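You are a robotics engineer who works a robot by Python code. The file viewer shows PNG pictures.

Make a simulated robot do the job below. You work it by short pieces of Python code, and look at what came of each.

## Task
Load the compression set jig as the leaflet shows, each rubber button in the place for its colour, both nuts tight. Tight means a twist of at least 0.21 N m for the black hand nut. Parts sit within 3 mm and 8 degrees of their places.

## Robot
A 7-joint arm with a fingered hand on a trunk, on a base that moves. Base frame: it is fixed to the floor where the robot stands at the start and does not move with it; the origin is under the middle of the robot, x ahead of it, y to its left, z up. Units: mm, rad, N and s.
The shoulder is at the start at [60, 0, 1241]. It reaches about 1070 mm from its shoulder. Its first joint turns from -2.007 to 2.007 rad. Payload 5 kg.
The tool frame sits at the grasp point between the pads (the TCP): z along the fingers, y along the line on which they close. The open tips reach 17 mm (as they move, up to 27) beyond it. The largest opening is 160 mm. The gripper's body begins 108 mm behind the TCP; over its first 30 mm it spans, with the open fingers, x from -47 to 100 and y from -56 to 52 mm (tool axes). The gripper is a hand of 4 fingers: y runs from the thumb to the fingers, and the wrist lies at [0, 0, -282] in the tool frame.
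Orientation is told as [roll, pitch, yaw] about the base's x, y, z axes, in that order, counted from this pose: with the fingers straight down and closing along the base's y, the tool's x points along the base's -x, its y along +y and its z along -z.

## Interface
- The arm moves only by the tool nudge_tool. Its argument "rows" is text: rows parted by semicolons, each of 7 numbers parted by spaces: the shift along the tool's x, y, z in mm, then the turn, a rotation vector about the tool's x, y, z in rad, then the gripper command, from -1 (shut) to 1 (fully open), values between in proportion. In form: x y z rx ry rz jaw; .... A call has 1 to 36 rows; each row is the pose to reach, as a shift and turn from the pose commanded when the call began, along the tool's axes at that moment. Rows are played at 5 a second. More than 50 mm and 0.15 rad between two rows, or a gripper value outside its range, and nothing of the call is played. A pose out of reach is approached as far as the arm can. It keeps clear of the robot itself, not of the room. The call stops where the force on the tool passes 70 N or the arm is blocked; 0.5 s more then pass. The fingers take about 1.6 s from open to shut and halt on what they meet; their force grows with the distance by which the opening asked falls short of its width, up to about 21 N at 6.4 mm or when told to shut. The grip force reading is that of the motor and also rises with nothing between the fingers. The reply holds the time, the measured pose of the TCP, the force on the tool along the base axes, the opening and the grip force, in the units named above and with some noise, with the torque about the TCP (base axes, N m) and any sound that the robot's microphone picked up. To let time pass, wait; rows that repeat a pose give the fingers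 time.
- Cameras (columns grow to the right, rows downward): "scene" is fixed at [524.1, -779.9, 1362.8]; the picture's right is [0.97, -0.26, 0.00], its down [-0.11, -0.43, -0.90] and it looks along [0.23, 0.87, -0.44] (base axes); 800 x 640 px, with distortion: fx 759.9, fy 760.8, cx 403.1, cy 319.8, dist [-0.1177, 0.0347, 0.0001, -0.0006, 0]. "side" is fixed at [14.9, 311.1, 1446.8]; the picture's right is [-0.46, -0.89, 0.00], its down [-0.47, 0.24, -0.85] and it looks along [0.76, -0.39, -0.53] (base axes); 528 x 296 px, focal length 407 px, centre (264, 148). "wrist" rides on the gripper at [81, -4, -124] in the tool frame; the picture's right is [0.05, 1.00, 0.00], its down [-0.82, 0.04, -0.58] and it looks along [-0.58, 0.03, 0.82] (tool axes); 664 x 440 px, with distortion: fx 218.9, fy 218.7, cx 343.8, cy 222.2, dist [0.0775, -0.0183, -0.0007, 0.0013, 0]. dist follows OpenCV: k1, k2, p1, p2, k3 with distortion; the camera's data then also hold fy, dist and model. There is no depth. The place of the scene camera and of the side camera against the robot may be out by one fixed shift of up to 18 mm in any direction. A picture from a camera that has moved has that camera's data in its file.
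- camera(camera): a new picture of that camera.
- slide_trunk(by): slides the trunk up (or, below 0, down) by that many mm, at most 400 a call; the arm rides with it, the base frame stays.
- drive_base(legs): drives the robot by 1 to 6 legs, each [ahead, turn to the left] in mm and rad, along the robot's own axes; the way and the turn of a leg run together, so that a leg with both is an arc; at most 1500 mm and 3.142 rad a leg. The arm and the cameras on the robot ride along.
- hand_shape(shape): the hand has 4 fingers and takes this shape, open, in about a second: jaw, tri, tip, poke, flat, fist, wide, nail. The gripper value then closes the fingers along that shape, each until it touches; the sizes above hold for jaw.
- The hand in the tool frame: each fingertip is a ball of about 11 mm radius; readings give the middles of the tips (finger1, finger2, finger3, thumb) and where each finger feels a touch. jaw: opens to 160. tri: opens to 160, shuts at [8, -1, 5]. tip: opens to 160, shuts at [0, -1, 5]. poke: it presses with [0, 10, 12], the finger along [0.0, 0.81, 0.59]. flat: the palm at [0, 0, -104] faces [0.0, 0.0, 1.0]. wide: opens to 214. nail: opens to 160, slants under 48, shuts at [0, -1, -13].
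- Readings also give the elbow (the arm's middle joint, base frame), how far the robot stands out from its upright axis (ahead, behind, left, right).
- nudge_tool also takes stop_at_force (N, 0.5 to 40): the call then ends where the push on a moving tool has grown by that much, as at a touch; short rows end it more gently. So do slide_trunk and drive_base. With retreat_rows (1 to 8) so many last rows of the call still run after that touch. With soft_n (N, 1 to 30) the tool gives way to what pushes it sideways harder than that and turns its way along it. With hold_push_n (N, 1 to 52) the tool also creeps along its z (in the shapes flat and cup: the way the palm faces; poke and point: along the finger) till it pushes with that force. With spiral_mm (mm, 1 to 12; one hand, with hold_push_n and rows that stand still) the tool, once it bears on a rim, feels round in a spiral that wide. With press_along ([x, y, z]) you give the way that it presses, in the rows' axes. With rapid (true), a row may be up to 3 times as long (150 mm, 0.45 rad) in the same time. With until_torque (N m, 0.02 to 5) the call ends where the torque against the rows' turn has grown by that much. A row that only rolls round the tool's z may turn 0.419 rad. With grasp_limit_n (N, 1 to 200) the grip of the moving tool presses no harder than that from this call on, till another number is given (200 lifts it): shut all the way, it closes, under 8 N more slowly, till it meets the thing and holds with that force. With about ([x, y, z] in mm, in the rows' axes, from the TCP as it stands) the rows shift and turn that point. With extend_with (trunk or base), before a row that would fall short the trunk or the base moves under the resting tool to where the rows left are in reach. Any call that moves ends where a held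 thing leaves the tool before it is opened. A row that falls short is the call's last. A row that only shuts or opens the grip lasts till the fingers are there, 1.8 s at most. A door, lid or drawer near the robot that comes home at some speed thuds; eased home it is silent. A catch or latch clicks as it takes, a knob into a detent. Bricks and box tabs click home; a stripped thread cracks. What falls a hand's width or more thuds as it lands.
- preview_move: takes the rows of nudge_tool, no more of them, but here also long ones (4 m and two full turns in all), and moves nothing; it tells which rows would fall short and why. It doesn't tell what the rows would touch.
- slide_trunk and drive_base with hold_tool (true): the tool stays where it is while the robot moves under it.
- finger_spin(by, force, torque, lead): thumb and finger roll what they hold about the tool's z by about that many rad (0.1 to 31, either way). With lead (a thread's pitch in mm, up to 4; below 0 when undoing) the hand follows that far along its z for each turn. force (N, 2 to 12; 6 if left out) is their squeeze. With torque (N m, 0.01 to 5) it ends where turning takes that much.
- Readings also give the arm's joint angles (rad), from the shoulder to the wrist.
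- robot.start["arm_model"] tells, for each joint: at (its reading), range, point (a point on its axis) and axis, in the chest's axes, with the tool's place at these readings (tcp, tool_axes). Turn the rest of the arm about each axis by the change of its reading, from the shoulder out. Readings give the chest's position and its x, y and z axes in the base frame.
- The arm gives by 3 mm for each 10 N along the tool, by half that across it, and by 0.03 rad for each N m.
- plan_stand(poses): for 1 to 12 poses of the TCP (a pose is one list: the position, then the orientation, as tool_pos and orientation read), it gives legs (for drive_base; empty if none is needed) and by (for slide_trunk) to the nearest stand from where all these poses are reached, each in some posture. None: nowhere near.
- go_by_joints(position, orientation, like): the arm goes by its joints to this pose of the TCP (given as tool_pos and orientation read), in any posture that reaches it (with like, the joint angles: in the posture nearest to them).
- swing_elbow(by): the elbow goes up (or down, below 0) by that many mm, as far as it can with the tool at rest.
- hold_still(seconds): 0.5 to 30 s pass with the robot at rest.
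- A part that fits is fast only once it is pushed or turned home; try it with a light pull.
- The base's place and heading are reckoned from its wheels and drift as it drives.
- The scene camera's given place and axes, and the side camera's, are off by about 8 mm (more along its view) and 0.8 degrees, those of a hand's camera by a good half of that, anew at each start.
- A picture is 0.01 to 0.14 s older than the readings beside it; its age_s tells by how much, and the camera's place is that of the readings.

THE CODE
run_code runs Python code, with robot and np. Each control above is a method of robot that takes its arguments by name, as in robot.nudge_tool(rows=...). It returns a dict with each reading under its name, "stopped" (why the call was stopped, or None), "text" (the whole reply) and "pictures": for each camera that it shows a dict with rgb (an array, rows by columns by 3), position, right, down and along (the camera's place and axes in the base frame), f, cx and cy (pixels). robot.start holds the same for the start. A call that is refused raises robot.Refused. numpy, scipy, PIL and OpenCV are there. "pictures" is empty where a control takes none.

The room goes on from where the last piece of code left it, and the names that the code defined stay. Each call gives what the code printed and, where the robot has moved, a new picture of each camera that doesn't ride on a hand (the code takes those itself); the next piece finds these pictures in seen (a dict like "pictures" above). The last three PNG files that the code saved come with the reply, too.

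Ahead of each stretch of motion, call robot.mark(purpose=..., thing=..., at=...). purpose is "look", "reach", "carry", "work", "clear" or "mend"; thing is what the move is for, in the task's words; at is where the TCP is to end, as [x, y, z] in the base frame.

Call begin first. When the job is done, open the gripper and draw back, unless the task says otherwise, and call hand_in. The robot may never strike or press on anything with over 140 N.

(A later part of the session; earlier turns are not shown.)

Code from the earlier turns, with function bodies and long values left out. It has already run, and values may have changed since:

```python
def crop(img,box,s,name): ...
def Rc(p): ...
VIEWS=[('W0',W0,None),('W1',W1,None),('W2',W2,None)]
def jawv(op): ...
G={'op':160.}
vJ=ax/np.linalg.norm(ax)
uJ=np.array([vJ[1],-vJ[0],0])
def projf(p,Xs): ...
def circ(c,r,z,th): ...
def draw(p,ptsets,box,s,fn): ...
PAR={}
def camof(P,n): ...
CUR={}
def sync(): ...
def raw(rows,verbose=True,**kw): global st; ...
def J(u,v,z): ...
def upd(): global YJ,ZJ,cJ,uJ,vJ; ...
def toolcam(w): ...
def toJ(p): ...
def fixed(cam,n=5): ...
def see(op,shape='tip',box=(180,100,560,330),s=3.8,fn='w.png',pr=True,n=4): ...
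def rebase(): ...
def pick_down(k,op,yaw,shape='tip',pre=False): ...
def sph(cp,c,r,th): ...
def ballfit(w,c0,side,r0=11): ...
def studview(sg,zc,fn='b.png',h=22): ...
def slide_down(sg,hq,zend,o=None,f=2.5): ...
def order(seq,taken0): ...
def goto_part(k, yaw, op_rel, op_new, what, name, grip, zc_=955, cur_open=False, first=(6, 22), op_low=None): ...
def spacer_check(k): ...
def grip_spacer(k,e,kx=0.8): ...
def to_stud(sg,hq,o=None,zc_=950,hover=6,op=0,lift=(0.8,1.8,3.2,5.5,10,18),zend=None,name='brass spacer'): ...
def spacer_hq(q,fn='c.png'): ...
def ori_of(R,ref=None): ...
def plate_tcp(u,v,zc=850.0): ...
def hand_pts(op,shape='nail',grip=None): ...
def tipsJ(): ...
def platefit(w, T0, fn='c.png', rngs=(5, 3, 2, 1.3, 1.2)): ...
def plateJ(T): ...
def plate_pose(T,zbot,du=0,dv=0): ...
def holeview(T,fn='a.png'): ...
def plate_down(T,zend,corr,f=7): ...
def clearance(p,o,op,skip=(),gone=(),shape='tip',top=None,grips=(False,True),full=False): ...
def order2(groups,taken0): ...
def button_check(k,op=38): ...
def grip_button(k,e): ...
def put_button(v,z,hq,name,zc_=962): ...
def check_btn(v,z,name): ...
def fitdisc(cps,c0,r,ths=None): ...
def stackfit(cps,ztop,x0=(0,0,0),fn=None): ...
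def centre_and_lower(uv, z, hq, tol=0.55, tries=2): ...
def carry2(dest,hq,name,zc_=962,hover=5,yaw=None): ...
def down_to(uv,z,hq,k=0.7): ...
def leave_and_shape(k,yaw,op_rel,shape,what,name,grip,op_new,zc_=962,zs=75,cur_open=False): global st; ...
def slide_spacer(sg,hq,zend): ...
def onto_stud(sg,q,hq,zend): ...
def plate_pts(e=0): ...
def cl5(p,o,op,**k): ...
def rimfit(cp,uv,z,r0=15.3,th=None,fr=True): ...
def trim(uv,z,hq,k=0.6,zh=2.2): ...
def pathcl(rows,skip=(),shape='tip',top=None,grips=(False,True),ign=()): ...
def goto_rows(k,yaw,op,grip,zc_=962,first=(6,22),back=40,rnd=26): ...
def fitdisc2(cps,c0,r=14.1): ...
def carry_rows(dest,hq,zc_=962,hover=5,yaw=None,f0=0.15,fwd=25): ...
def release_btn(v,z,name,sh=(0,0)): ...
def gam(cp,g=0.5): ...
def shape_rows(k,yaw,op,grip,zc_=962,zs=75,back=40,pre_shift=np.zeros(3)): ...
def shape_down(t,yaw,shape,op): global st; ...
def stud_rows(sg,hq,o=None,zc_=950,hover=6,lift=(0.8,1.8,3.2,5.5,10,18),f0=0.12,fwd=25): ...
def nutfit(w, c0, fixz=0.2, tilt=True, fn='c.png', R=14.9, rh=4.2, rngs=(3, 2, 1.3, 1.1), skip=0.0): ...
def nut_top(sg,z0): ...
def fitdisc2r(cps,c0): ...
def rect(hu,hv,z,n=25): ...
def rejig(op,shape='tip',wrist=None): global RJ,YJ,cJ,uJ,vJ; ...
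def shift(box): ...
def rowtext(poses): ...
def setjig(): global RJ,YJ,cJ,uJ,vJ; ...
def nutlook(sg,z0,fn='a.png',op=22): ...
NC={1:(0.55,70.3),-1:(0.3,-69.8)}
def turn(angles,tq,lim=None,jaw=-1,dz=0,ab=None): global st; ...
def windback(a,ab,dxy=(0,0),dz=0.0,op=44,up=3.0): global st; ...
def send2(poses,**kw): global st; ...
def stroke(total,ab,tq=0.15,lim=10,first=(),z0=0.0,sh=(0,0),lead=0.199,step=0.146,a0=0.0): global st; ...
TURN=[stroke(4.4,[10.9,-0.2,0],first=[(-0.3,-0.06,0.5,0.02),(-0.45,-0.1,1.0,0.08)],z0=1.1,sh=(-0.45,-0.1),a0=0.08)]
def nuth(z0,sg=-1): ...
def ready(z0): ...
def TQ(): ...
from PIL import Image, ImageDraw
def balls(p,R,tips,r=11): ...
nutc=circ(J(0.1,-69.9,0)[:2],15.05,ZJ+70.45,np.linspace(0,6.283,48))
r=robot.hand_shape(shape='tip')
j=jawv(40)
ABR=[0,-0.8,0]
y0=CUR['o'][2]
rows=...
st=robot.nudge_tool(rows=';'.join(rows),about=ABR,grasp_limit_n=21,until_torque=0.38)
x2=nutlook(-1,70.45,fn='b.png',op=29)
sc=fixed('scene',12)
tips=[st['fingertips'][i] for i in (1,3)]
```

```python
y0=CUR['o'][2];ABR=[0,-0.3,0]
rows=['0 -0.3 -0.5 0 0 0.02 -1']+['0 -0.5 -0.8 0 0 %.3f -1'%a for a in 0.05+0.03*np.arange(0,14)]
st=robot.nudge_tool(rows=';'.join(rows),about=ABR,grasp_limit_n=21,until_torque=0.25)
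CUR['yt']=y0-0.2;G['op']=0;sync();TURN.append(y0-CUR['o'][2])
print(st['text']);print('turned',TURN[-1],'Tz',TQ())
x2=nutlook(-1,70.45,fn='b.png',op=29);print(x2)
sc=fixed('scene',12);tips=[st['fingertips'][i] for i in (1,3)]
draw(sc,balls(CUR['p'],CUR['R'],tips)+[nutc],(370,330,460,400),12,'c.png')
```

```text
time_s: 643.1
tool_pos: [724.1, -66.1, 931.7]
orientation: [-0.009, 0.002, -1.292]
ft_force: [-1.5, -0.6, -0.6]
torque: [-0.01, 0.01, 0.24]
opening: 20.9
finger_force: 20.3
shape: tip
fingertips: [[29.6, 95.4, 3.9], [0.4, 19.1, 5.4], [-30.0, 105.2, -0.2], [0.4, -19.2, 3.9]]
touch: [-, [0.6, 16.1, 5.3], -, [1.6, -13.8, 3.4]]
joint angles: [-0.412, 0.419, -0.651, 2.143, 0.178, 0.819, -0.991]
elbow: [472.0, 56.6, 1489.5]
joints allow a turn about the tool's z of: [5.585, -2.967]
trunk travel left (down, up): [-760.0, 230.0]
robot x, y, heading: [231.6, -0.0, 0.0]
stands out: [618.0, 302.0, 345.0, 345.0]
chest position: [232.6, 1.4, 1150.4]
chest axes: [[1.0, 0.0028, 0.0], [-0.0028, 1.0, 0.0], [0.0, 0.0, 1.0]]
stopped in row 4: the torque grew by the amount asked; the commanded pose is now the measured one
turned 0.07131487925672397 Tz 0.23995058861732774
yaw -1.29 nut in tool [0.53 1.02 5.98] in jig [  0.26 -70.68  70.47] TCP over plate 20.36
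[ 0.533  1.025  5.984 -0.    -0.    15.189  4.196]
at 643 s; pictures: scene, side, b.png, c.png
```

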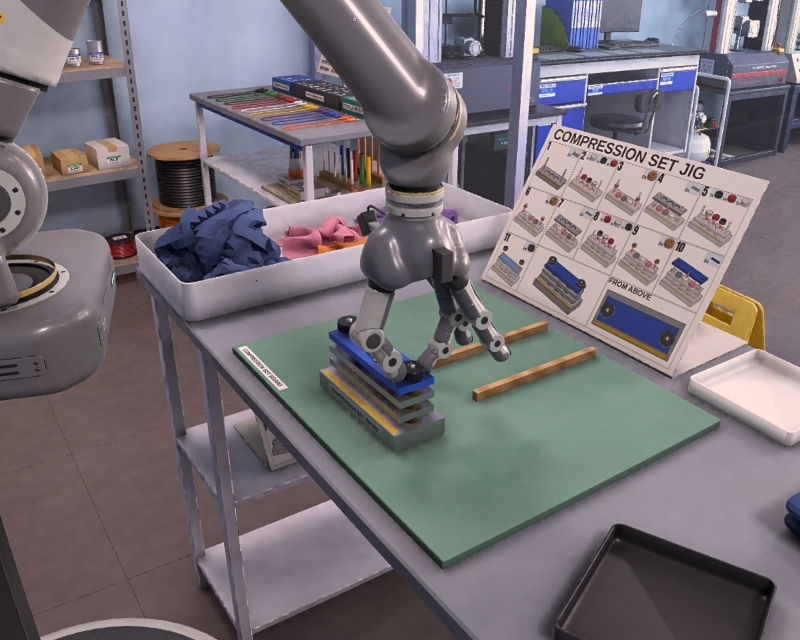

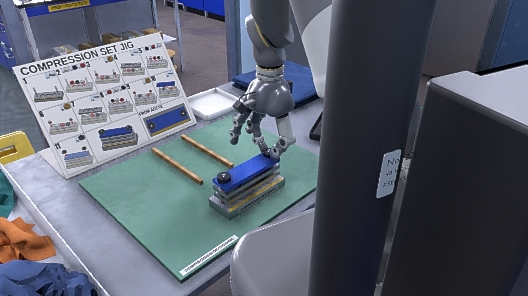

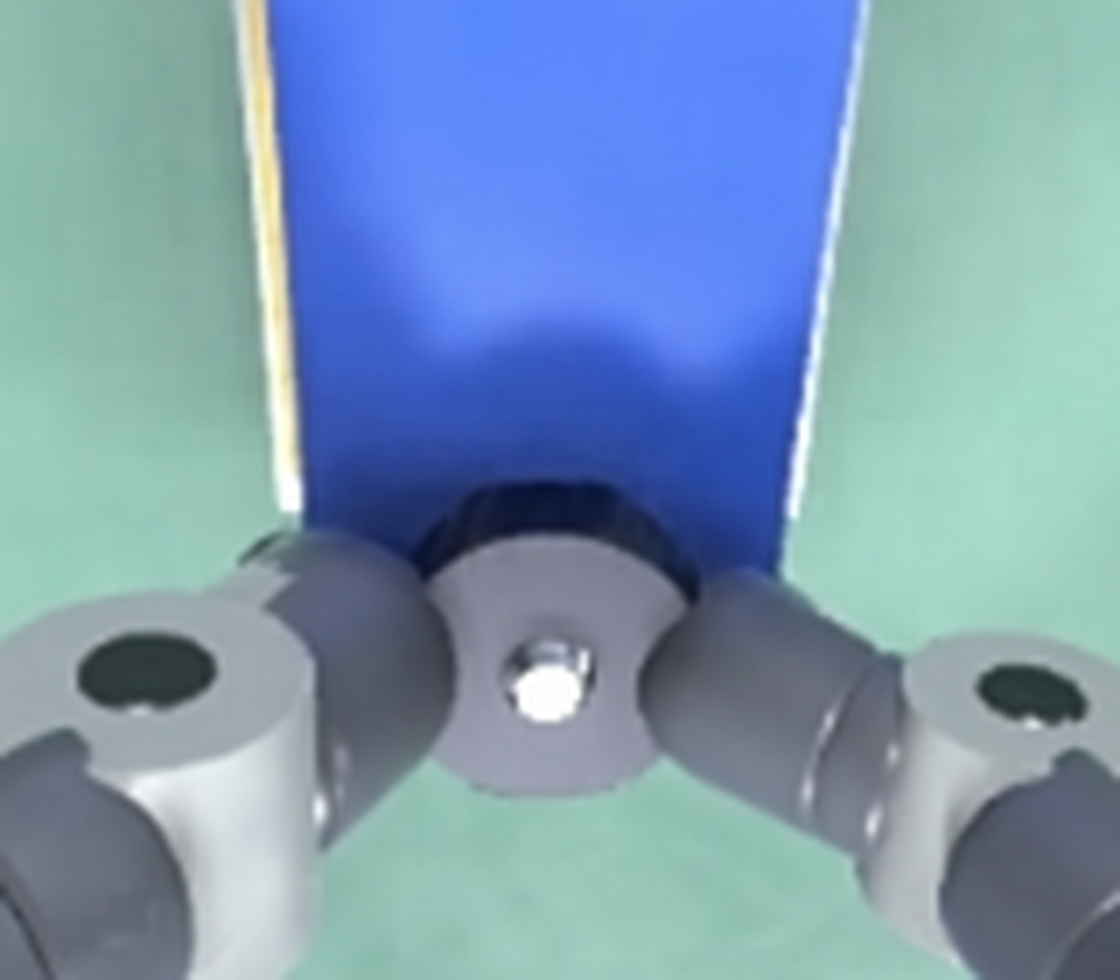

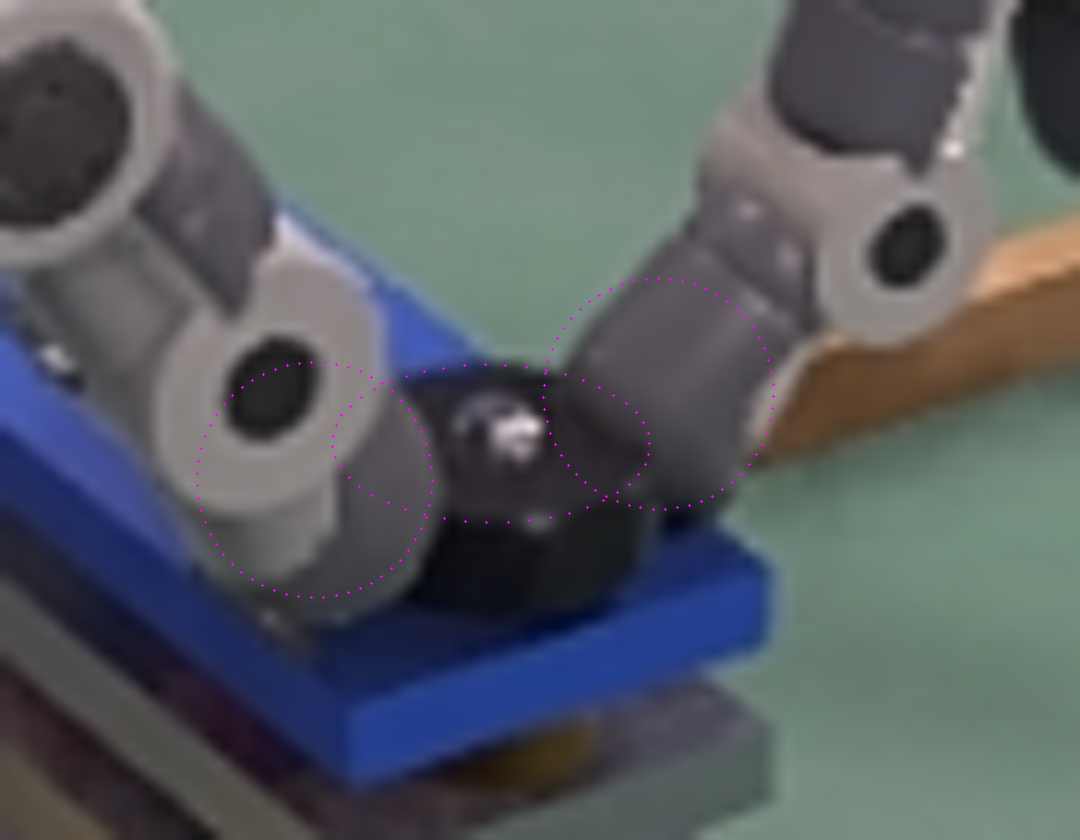

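```python
y0=CUR['o'][2]
rows=['0 0 0 0 0 %.3f -1'%a for a in (0.015,0.03,0.042,0.042,0.042)]
st=robot.nudge_tool(rows=';'.join(rows),about=ABR,grasp_limit_n=21)
CUR['yt']=y0-0.04;G['op']=0;sync();TURN.append(y0-CUR['o'][2])
print(st['text']);print('turned',TURN[-1],'Tz',TQ())
x2=nutlook(-1,70.45,fn='b.png',op=29);print(x2)
sc=fixed('scene',12);tips=[st['fingertips'][i] for i in (1,3)]
draw(sc,balls(CUR['p'],CUR['R'],tips)+[nutc],(370,330,460,400),12,'c.png')
print(robot.camera(camera='side')['text'][:600])
```

```text
time_s: 644.4
tool_pos: [724.2, -66.1, 931.2]
orientation: [-0.003, 0.004, -1.339]
ft_force: [-3.0, 0.0, 0.3]
mean force: [-1.92, -0.03, 1.98]
torque: [0.06, -0.09, 0.03]
opening: 21.2
finger_force: 15.8
shape: tip
fingertips: [[29.6, 95.4, 3.9], [-0.5, 20.7, 5.1], [-30.0, 105.2, -0.2], [0.1, -19.6, 3.4]]
touch: [-, [0.0, 16.5, 4.7], -, [0.6, -12.4, 2.9]]
joint angles: [-0.421, 0.421, -0.66, 2.145, 0.188, 0.817, -0.955]
elbow: [474.0, 54.7, 1492.5]
joints allow a turn about the tool's z of: [5.585, -2.967]
trunk travel left (down, up): [-760.0, 230.0]
robot x, y, heading: [231.6, -0.0, 0.0]
stands out: [617.0, 302.0, 345.0, 345.0]
chest position: [232.6, 1.4, 1150.3]
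chest axes: [[1.0, 0.0027, 0.0], [-0.0027, 1.0, 0.0], [0.0, 0.0, 1.0]]
turned 0.04480583432646723 Tz 0.03020874096392724
yaw -1.34 nut in tool [0.06 1.72 6.18] in jig [ -0.17 -70.49  70.47] TCP over plate 20.56
[ 0.06   1.718  6.179  0.    -0.    15.386  4.32 ]
taken
at 645 s; pictures: scene, side, b.png, c.png
```

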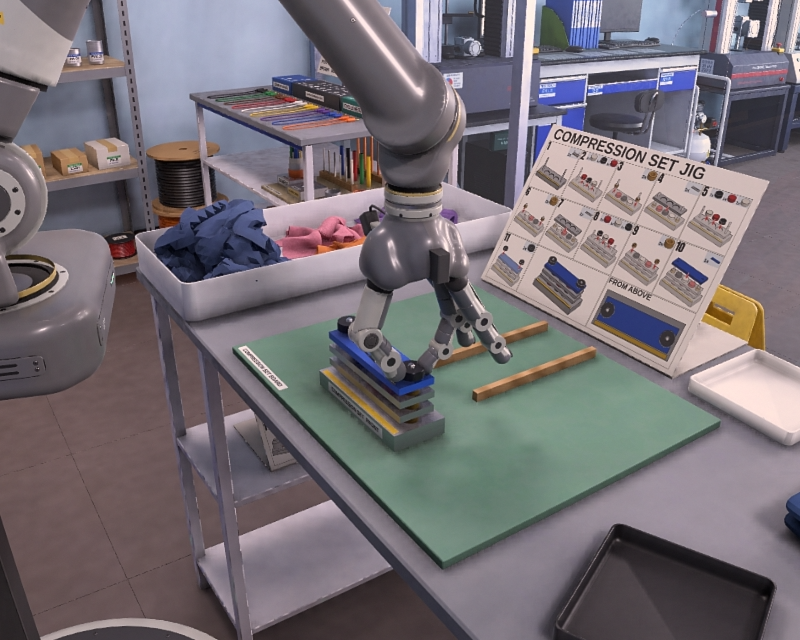

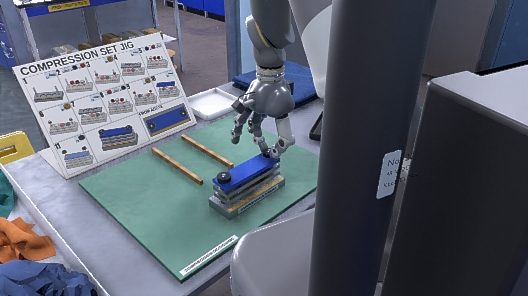

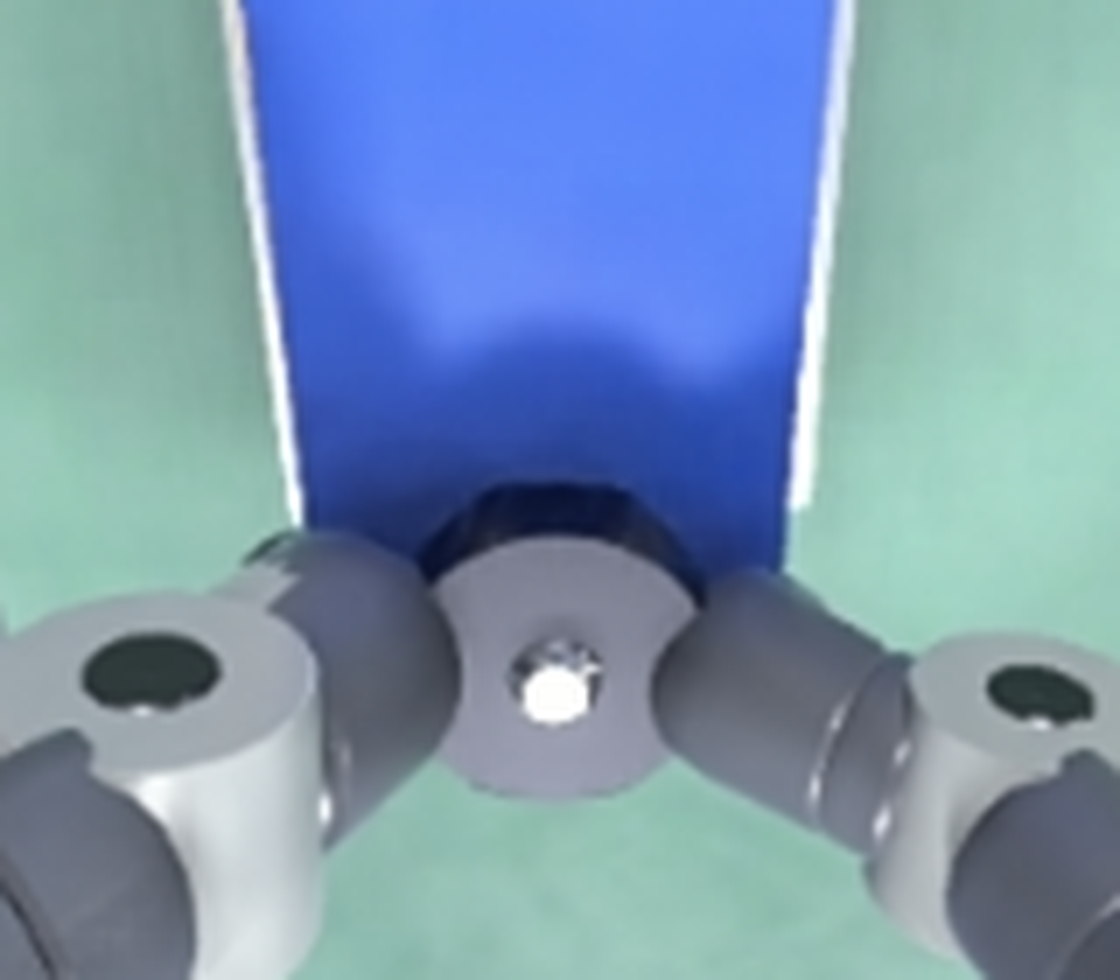

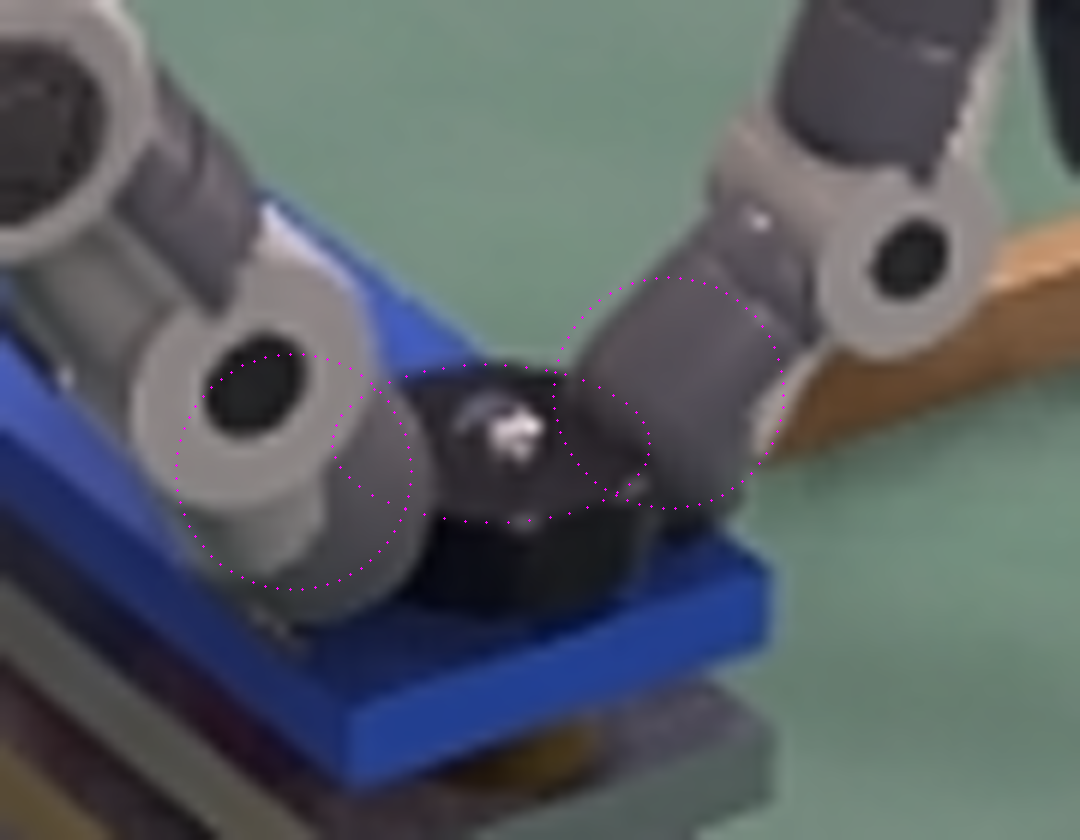

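```python
import cv2
def polar(v,z=70.45,dz=0,r0=10,r1=19,n=720):
    name,w=v[0],v[1];cp=camof(PAR,name);tc=toolcam(w);Rt=Rc(cp).T@Rc(tc);pt=cp['position']-Rt@tc['position']
    sg=-1 if toJ(pt)[1]<0 else 1
    c0=Rt.T@(J(NC[sg][0],NC[sg][1],ZJ+z)-pt);x=nutfit(w,c0,fixz=0.3,tilt=False,fn=None,rngs=(2,1.3,1.1),skip=0.3)
    c=pt+Rt@x[:3];g=np.linspace(-21,21,420);U,V=np.meshgrid(g,g)
    P=c+(-V)[...,None]*uJ+(-U)[...,None]*vJ-np.array([0,0,dz]);uv=projf(cp,P.reshape(-1,3)).reshape(420,420,2).astype(np.float32)
    im=cv2.remap(w['rgb'],uv[...,0],uv[...,1],cv2.INTER_CUBIC);im=(255*(im/255.)**0.6).astype(np.uint8);im=Image.fromarray(im);d=ImageDraw.Draw(im)
    for a in np.arange(0,360,10):
        rr=(185,200) if a%30 else (175,208);d.line([210+rr[0]*np.sin(np.radians(a)),210-rr[0]*np.cos(np.radians(a)),210+rr[1]*np.sin(np.radians(a)),210-rr[1]*np.cos(np.radians(a))],fill=(255,0,0))
    d.text((3,3),'%s yaw %.2f'%(name,v[2]['ori'][2]),fill=(255,255,0));return im
sel=VIEWS[-12:];print([v[0] for v in sel])
W=Image.new('RGB',(420*4,420*3))
for i,v in enumerate(sel): W.paste(polar(v,dz=9),(420*(i%4),420*(i//4)))
W.save('a.png')
```

```text
['W174', 'W175', 'W176', 'W177', 'W179', 'W180', 'W181', 'W182', 'W183', 'W184', 'W185', 'W186']
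at 645 s; pictures: a.png
```

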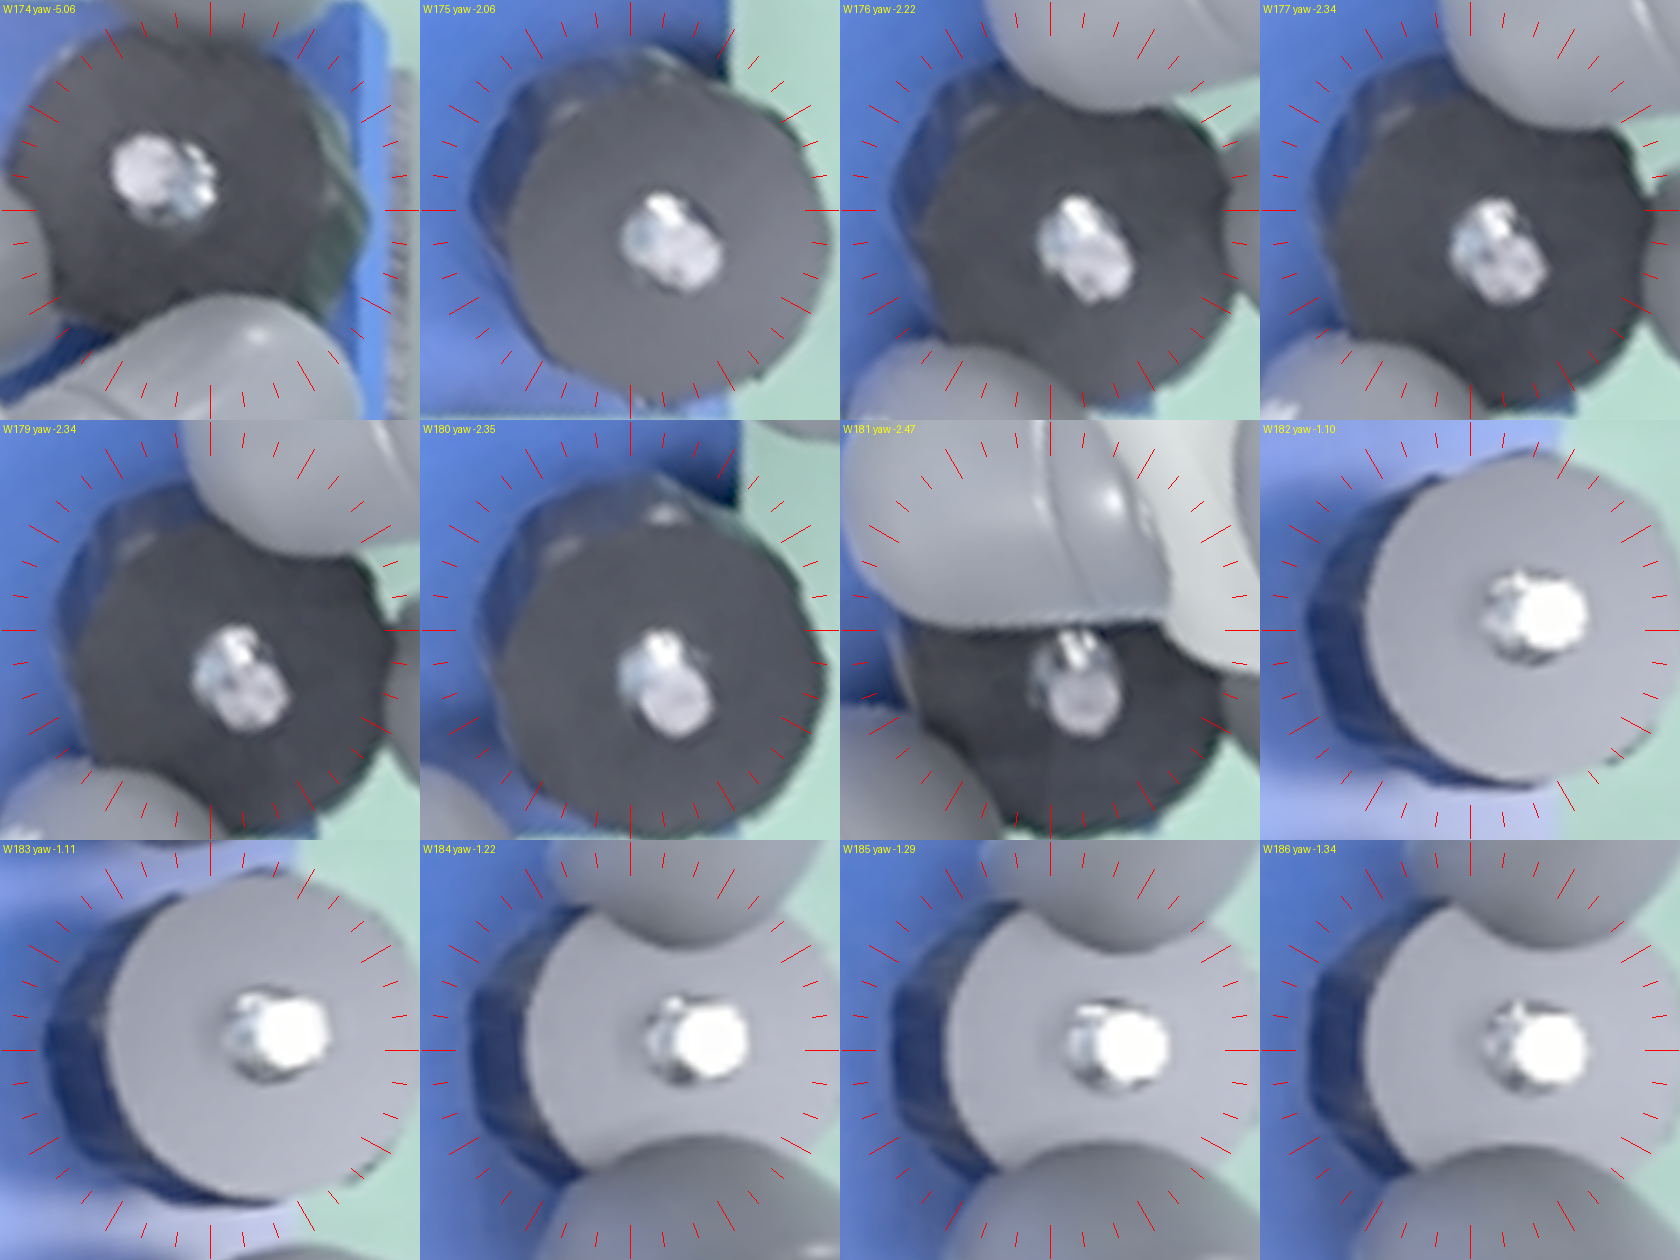

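```python
def phase(v,dz=9,z=70.45):
    name,w=v[0],v[1];cp=camof(PAR,name);tc=toolcam(w);Rt=Rc(cp).T@Rc(tc);pt=cp['position']-Rt@tc['position']
    sg=-1 if toJ(pt)[1]<0 else 1
    c0=Rt.T@(J(NC[sg][0],NC[sg][1],ZJ+z)-pt);x=nutfit(w,c0,fixz=0.3,tilt=False,fn=None,rngs=(2,1.3,1.1),skip=0.3);c=pt+Rt@x[:3]-[0,0,dz]
    d=cp['position']-c;a0=np.arctan2(-d@vJ,d@uJ);an=a0+np.radians(np.arange(-42,42.1,1.5));rr=np.linspace(13.2,18.5,54);R_=[]
    B=w['rgb'][...,2].astype(np.float32)
    for a in an:
        P=c+np.outer(rr,np.cos(a)*uJ-np.sin(a)*vJ);uv=projf(cp,P).astype(np.float32);s=cv2.remap(B,uv[None,:,0],uv[None,:,1],cv2.INTER_CUBIC)[0]
        g=np.clip(np.gradient(s),0,None)**2;R_.append((g*rr).sum()/g.sum())
    R_=np.array(R_);A=np.c_[np.ones_like(an),an-a0,(an-a0)**2,np.cos(8*an),np.sin(8*an)];k=np.linalg.lstsq(A,R_,rcond=None)[0]
    return round(np.degrees(np.arctan2(k[4],k[3]))/8%45,1),round(np.hypot(k[3],k[4]),2)
for v in VIEWS[-11:]: print(v[0],round(v[2]['ori'][2],2),phase(v))
def step(a,lim=21):
    global st
    y0=CUR['o'][2];st=robot.nudge_tool(rows='0 0 0 0 0 %.3f -1'%a,about=ABR,grasp_limit_n=lim);CUR['yt']=y0-a;G['op']=0;sync()
    see(29,shape='jaw',box=(270,120,430,260),s=7,fn='b.png',n=4,pr=False)
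    print('t',st['time_s'],'yaw %.3f'%CUR['o'][2],'Tz %.3f'%TQ(),'F',st['ft_force'],'grip',st['opening'],st['finger_force'],'tips',st['fingertips'][1],st['fingertips'][3],'nut angle',phase(VIEWS[-1]),st['stopped'],[l for l in st['text'].split('\n') if 'sound' in l or 'hear' in l]);return TQ()
for i in range(4):
    T_=step(0.028)
    if T_>=0.32: break
```

```text
W175 -2.06 (np.float64(8.6), np.float64(0.24))
W176 -2.22 (np.float64(11.2), np.float64(0.44))
W177 -2.34 (np.float64(17.1), np.float64(0.25))
W179 -2.34 (np.float64(14.6), np.float64(0.14))
W180 -2.35 (np.float64(9.5), np.float64(0.12))
code195:9: RuntimeWarning: invalid value encountered in scalar divide
  g=np.clip(np.gradient(s),0,None)**2;R_.append((g*rr).sum()/g.sum())
W181 -2.47 (np.float64(nan), np.float64(nan))
W182 -1.1 (np.float64(7.2), np.float64(0.26))
W183 -1.11 (np.float64(5.3), np.float64(0.2))
W184 -1.22 (np.float64(19.3), np.float64(0.33))
W185 -1.29 (np.float64(21.3), np.float64(0.35))
W186 -1.34 (np.float64(26.1), np.float64(0.33))
t 645.3 yaw -1.370 Tz 0.040 F [-2.9, 0.1, -0.2] grip 20.5 20.8 tips [-0.5, 20.7, 5.1] [-0.4, -19.0, 3.7] nut angle (np.float64(27.2), np.float64(0.31)) None []
t 645.8 yaw -1.395 Tz 0.119 F [-2.1, -2.3, -0.4] grip 19.8 21.4 tips [-0.5, 20.7, 5.1] [-0.4, -19.0, 3.7] nut angle (np.float64(27.2), np.float64(0.34)) None []
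t 646.3 yaw -1.420 Tz 0.190 F [-4.0, -2.2, 0.5] grip 19.8 21.2 tips [-0.5, 20.7, 5.1] [-0.4, -19.0, 3.7] nut angle (np.float64(28.1), np.float64(0.32)) None []
t 646.9 yaw -1.451 Tz 0.260 F [-3.3, -1.4, 0.7] grip 19.8 21.5 tips [-0.5, 20.7, 5.1] [-0.4, -19.0, 3.7] nut angle (np.float64(27.7), np.float64(0.3)) None []
at 647 s; pictures: scene, side, b.png
```

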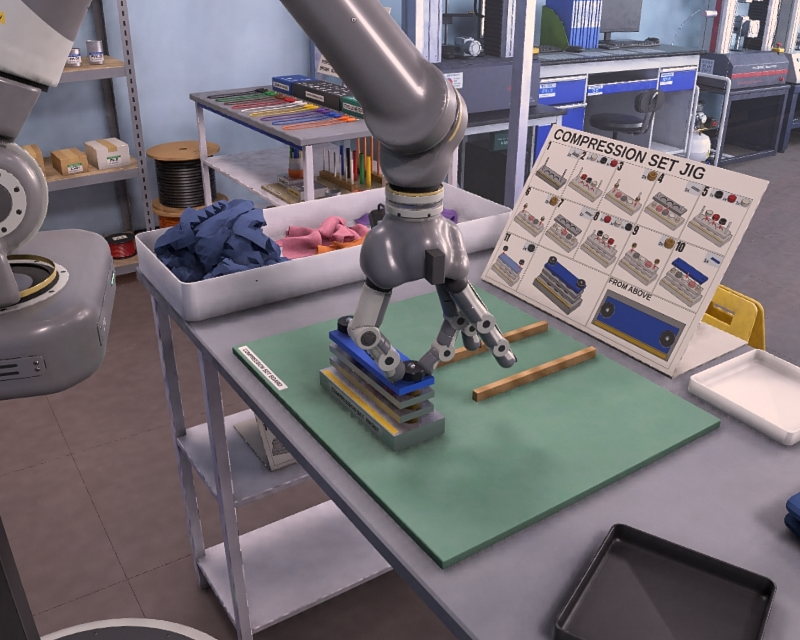

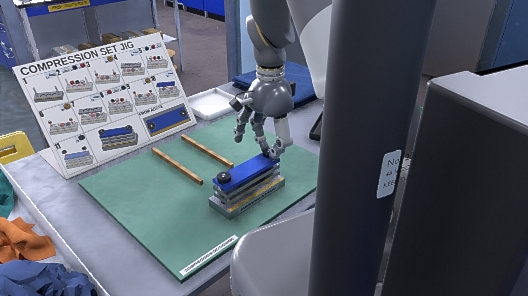

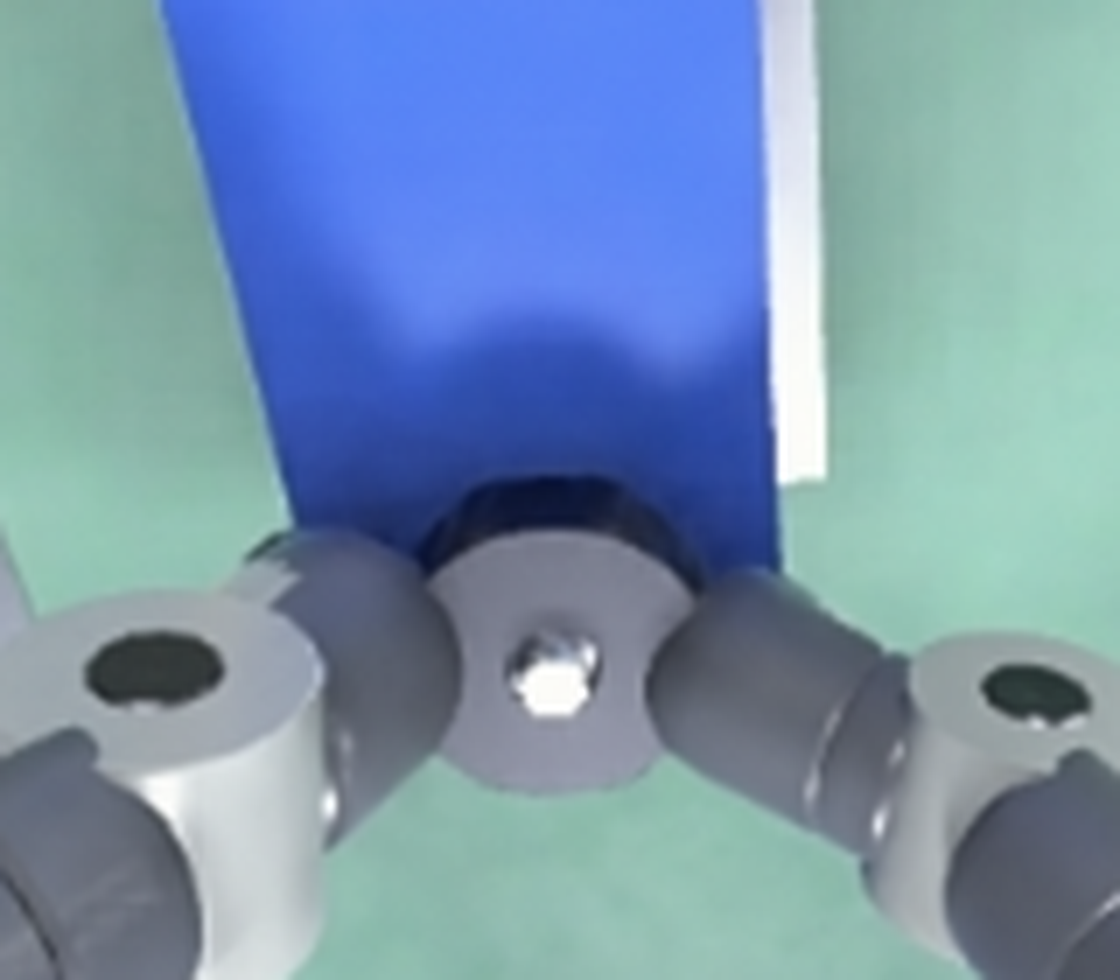

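```python
for i in range(3):
    T0=TQ();T_=step(0.024)
    if T_>=0.36 or T_<T0-0.06: break
```

```text
t 647.2 yaw -1.467 Tz 0.280 F [-4.2, -1.2, 1.3] grip 19.7 20.9 tips [-0.5, 20.7, 5.1] [-0.4, -19.0, 3.7] nut angle (np.float64(28.8), np.float64(0.32)) None []
t 647.8 yaw -1.503 Tz 0.060 F [-1.0, 0.3, 0.8] grip 19.7 21.1 tips [0.6, 20.5, 5.1] [-0.3, -19.8, 4.1] nut angle (np.float64(34.8), np.float64(0.34)) None []
at 648 s; pictures: scene, side, b.png
```

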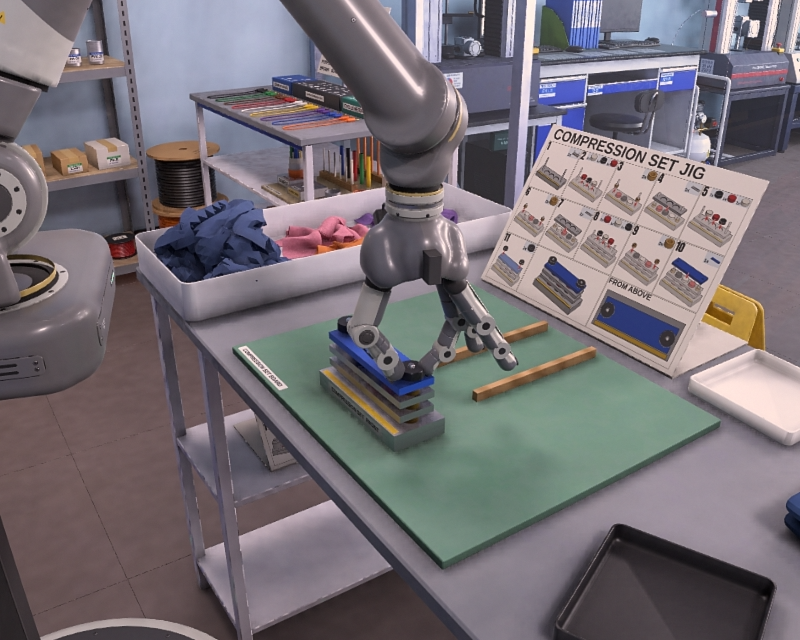

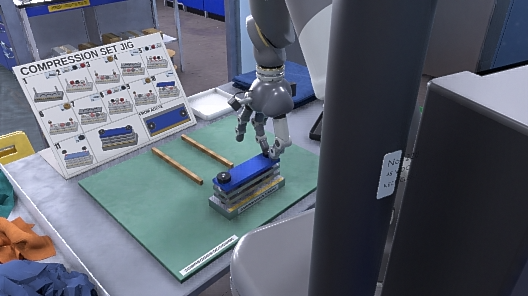

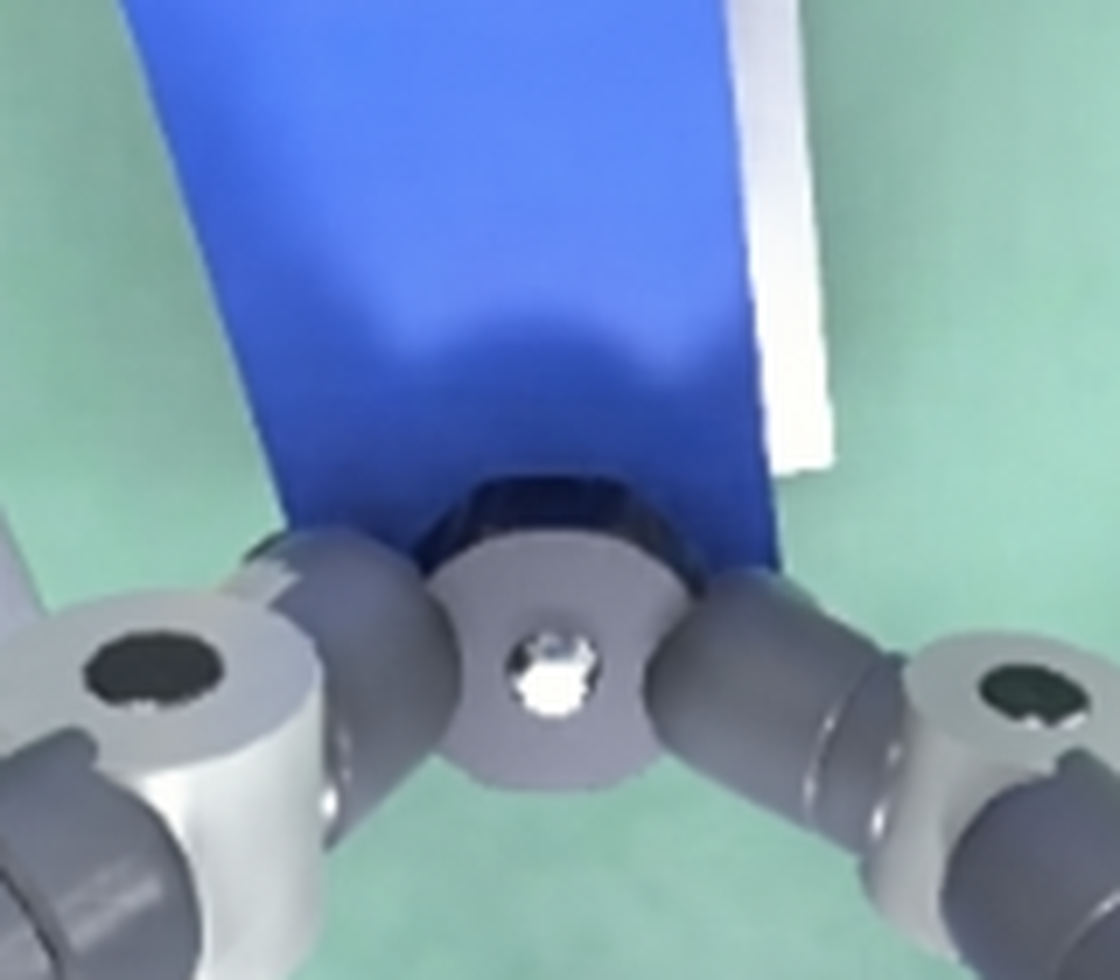

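```python
y0=CUR['o'][2]
st=robot.nudge_tool(rows='0 0 -0.2 0 0 0.03 -1;0 0 -0.4 0 0 0.06 -1',about=ABR,grasp_limit_n=21);CUR['yt']=y0-0.06;sync();print(TQ(),st['ft_force'])
T_=step(0.03)
for i in range(3):
    if T_>=0.33: break
    T0=T_;T_=step(0.02)
    if T_<T0-0.06: break
sc=fixed('scene',12);crop(sc['rgb'],(370,330,460,400),12,'c.png')
```

```text
0.19967938920400904 [-1.9, -1.1, -1.5]
t 649.0 yaw -1.583 Tz 0.270 F [-3.2, 0.2, 0.2] grip 19.4 20.8 tips [0.6, 20.5, 5.1] [0.4, -19.1, 3.1] nut angle (np.float64(36.8), np.float64(0.34)) None []
t 649.3 yaw -1.599 Tz 0.290 F [-2.3, -1.3, 0.1] grip 19.4 21.3 tips [0.3, 21.6, 6.0] [0.4, -19.1, 3.1] nut angle (np.float64(37.3), np.float64(0.33)) None []
t 649.8 yaw -1.623 Tz 0.309 F [-4.2, -2.8, 0.3] grip 19.4 20.4 tips [-0.2, 19.5, 5.2] [1.0, -19.6, 4.0] nut angle (np.float64(36.6), np.float64(0.29)) None []
t 650.2 yaw -1.639 Tz 0.339 F [-4.5, -1.4, -0.3] grip 19.4 20.9 tips [0.2, 20.9, 5.6] [1.0, -19.6, 4.0] nut angle (np.float64(37.5), np.float64(0.28)) None []
at 650 s; pictures: scene, side, b.png, c.png
```

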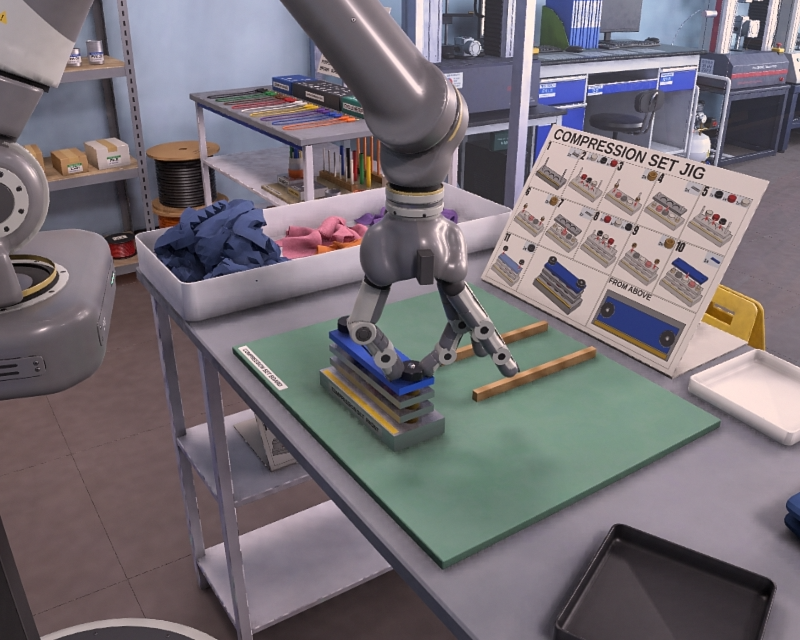

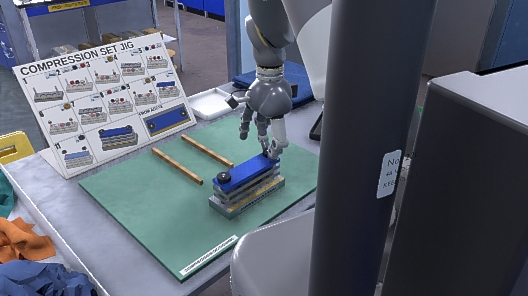

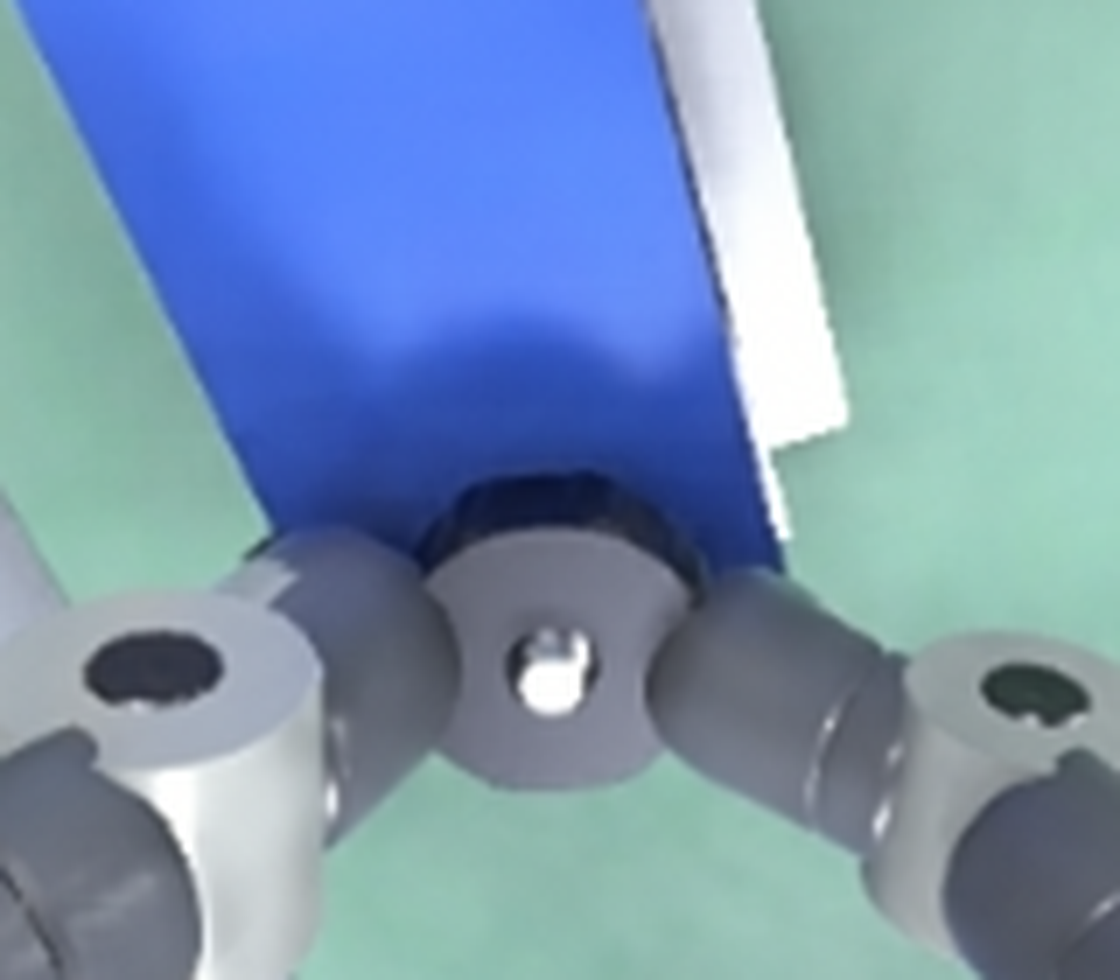

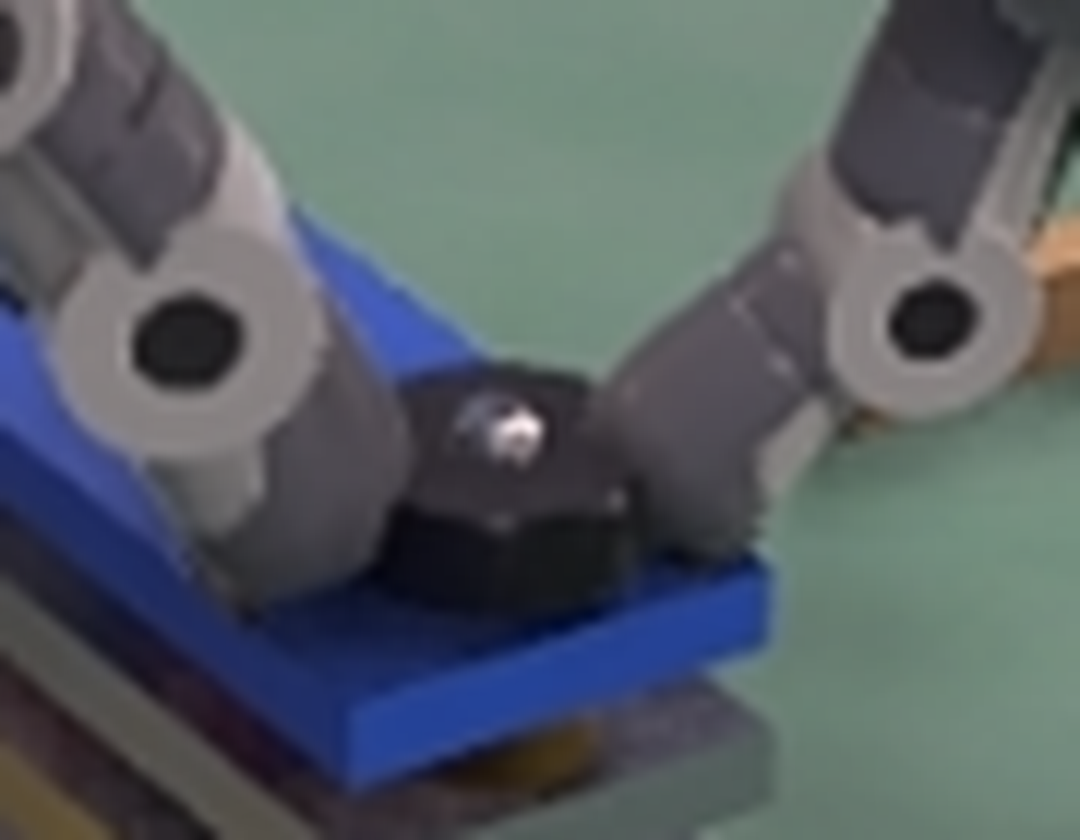

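```python
for v in VIEWS:
    if v[0] in ['W%d'%i for i in range(148,156)]:
        try: print(v[0],np.round(v[2]['pos'],1),round(v[2]['ori'][2],2),phase(v) if int(v[0][1:])<=153 else '')
        except Exception as ex: print(v[0],ex)
def polar2(v,sg,z=70.45,dz=9):
    name,w=v[0],v[1];cp=camof(PAR,name);c=J(NC[sg][0],NC[sg][1],ZJ+z);g=np.linspace(-21,21,420);U,V=np.meshgrid(g,g)
    P=c+(-V)[...,None]*uJ+(-U)[...,None]*vJ-np.array([0,0,dz]);uv=projf(cp,P.reshape(-1,3)).reshape(420,420,2).astype(np.float32)
    im=cv2.remap(w['rgb'],uv[...,0],uv[...,1],cv2.INTER_CUBIC);im=(255*(im/255.)**0.6).astype(np.uint8);im=Image.fromarray(im);d=ImageDraw.Draw(im)
    for a in np.arange(0,360,10):
        rr=(185,200) if a%30 else (175,208);d.line([210+rr[0]*np.sin(np.radians(a)),210-rr[0]*np.cos(np.radians(a)),210+rr[1]*np.sin(np.radians(a)),210-rr[1]*np.cos(np.radians(a))],fill=(255,0,0))
    d.text((3,3),'%s yaw %.2f'%(name,v[2]['ori'][2]),fill=(255,255,0));return im
D={v[0]:v for v in VIEWS};W=Image.new('RGB',(420*4,420*2))
for i,n in enumerate(['W150','W151','W152','W153','W156','W164','W172','W175']):
    try: W.paste(polar2(D[n],1),(420*(i%4),420*(i//4)))
    except Exception as ex: print(n,ex)
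W.save('a.png');print(NC)
```

```text
W148 [691.8  67.6 933. ] 0.0 (np.float64(8.1), np.float64(0.32))
W149 [691.5  69.1 931.3] 0.0 (np.float64(39.4), np.float64(0.11))
W150 [669.5  66.3 930.9] -2.9 (np.float64(34.8), np.float64(0.61))
W151 [673.7  77.5 930.8] -4.06 (np.float64(4.9), np.float64(0.26))
W152 [673.7  77.3 931.2] -4.2 (np.float64(43.5), np.float64(0.16))
W153 [ 925.9 -160.5  849.4] -1.5 (np.float64(nan), np.float64(nan))
W154 [ 926.  -160.3  849.7] -1.5 
W155 [ 925.9 -160.5  849.5] -1.5 
{1: (0.55, 70.3), -1: (0.3, -69.8)}
at 650 s; pictures: a.png
```

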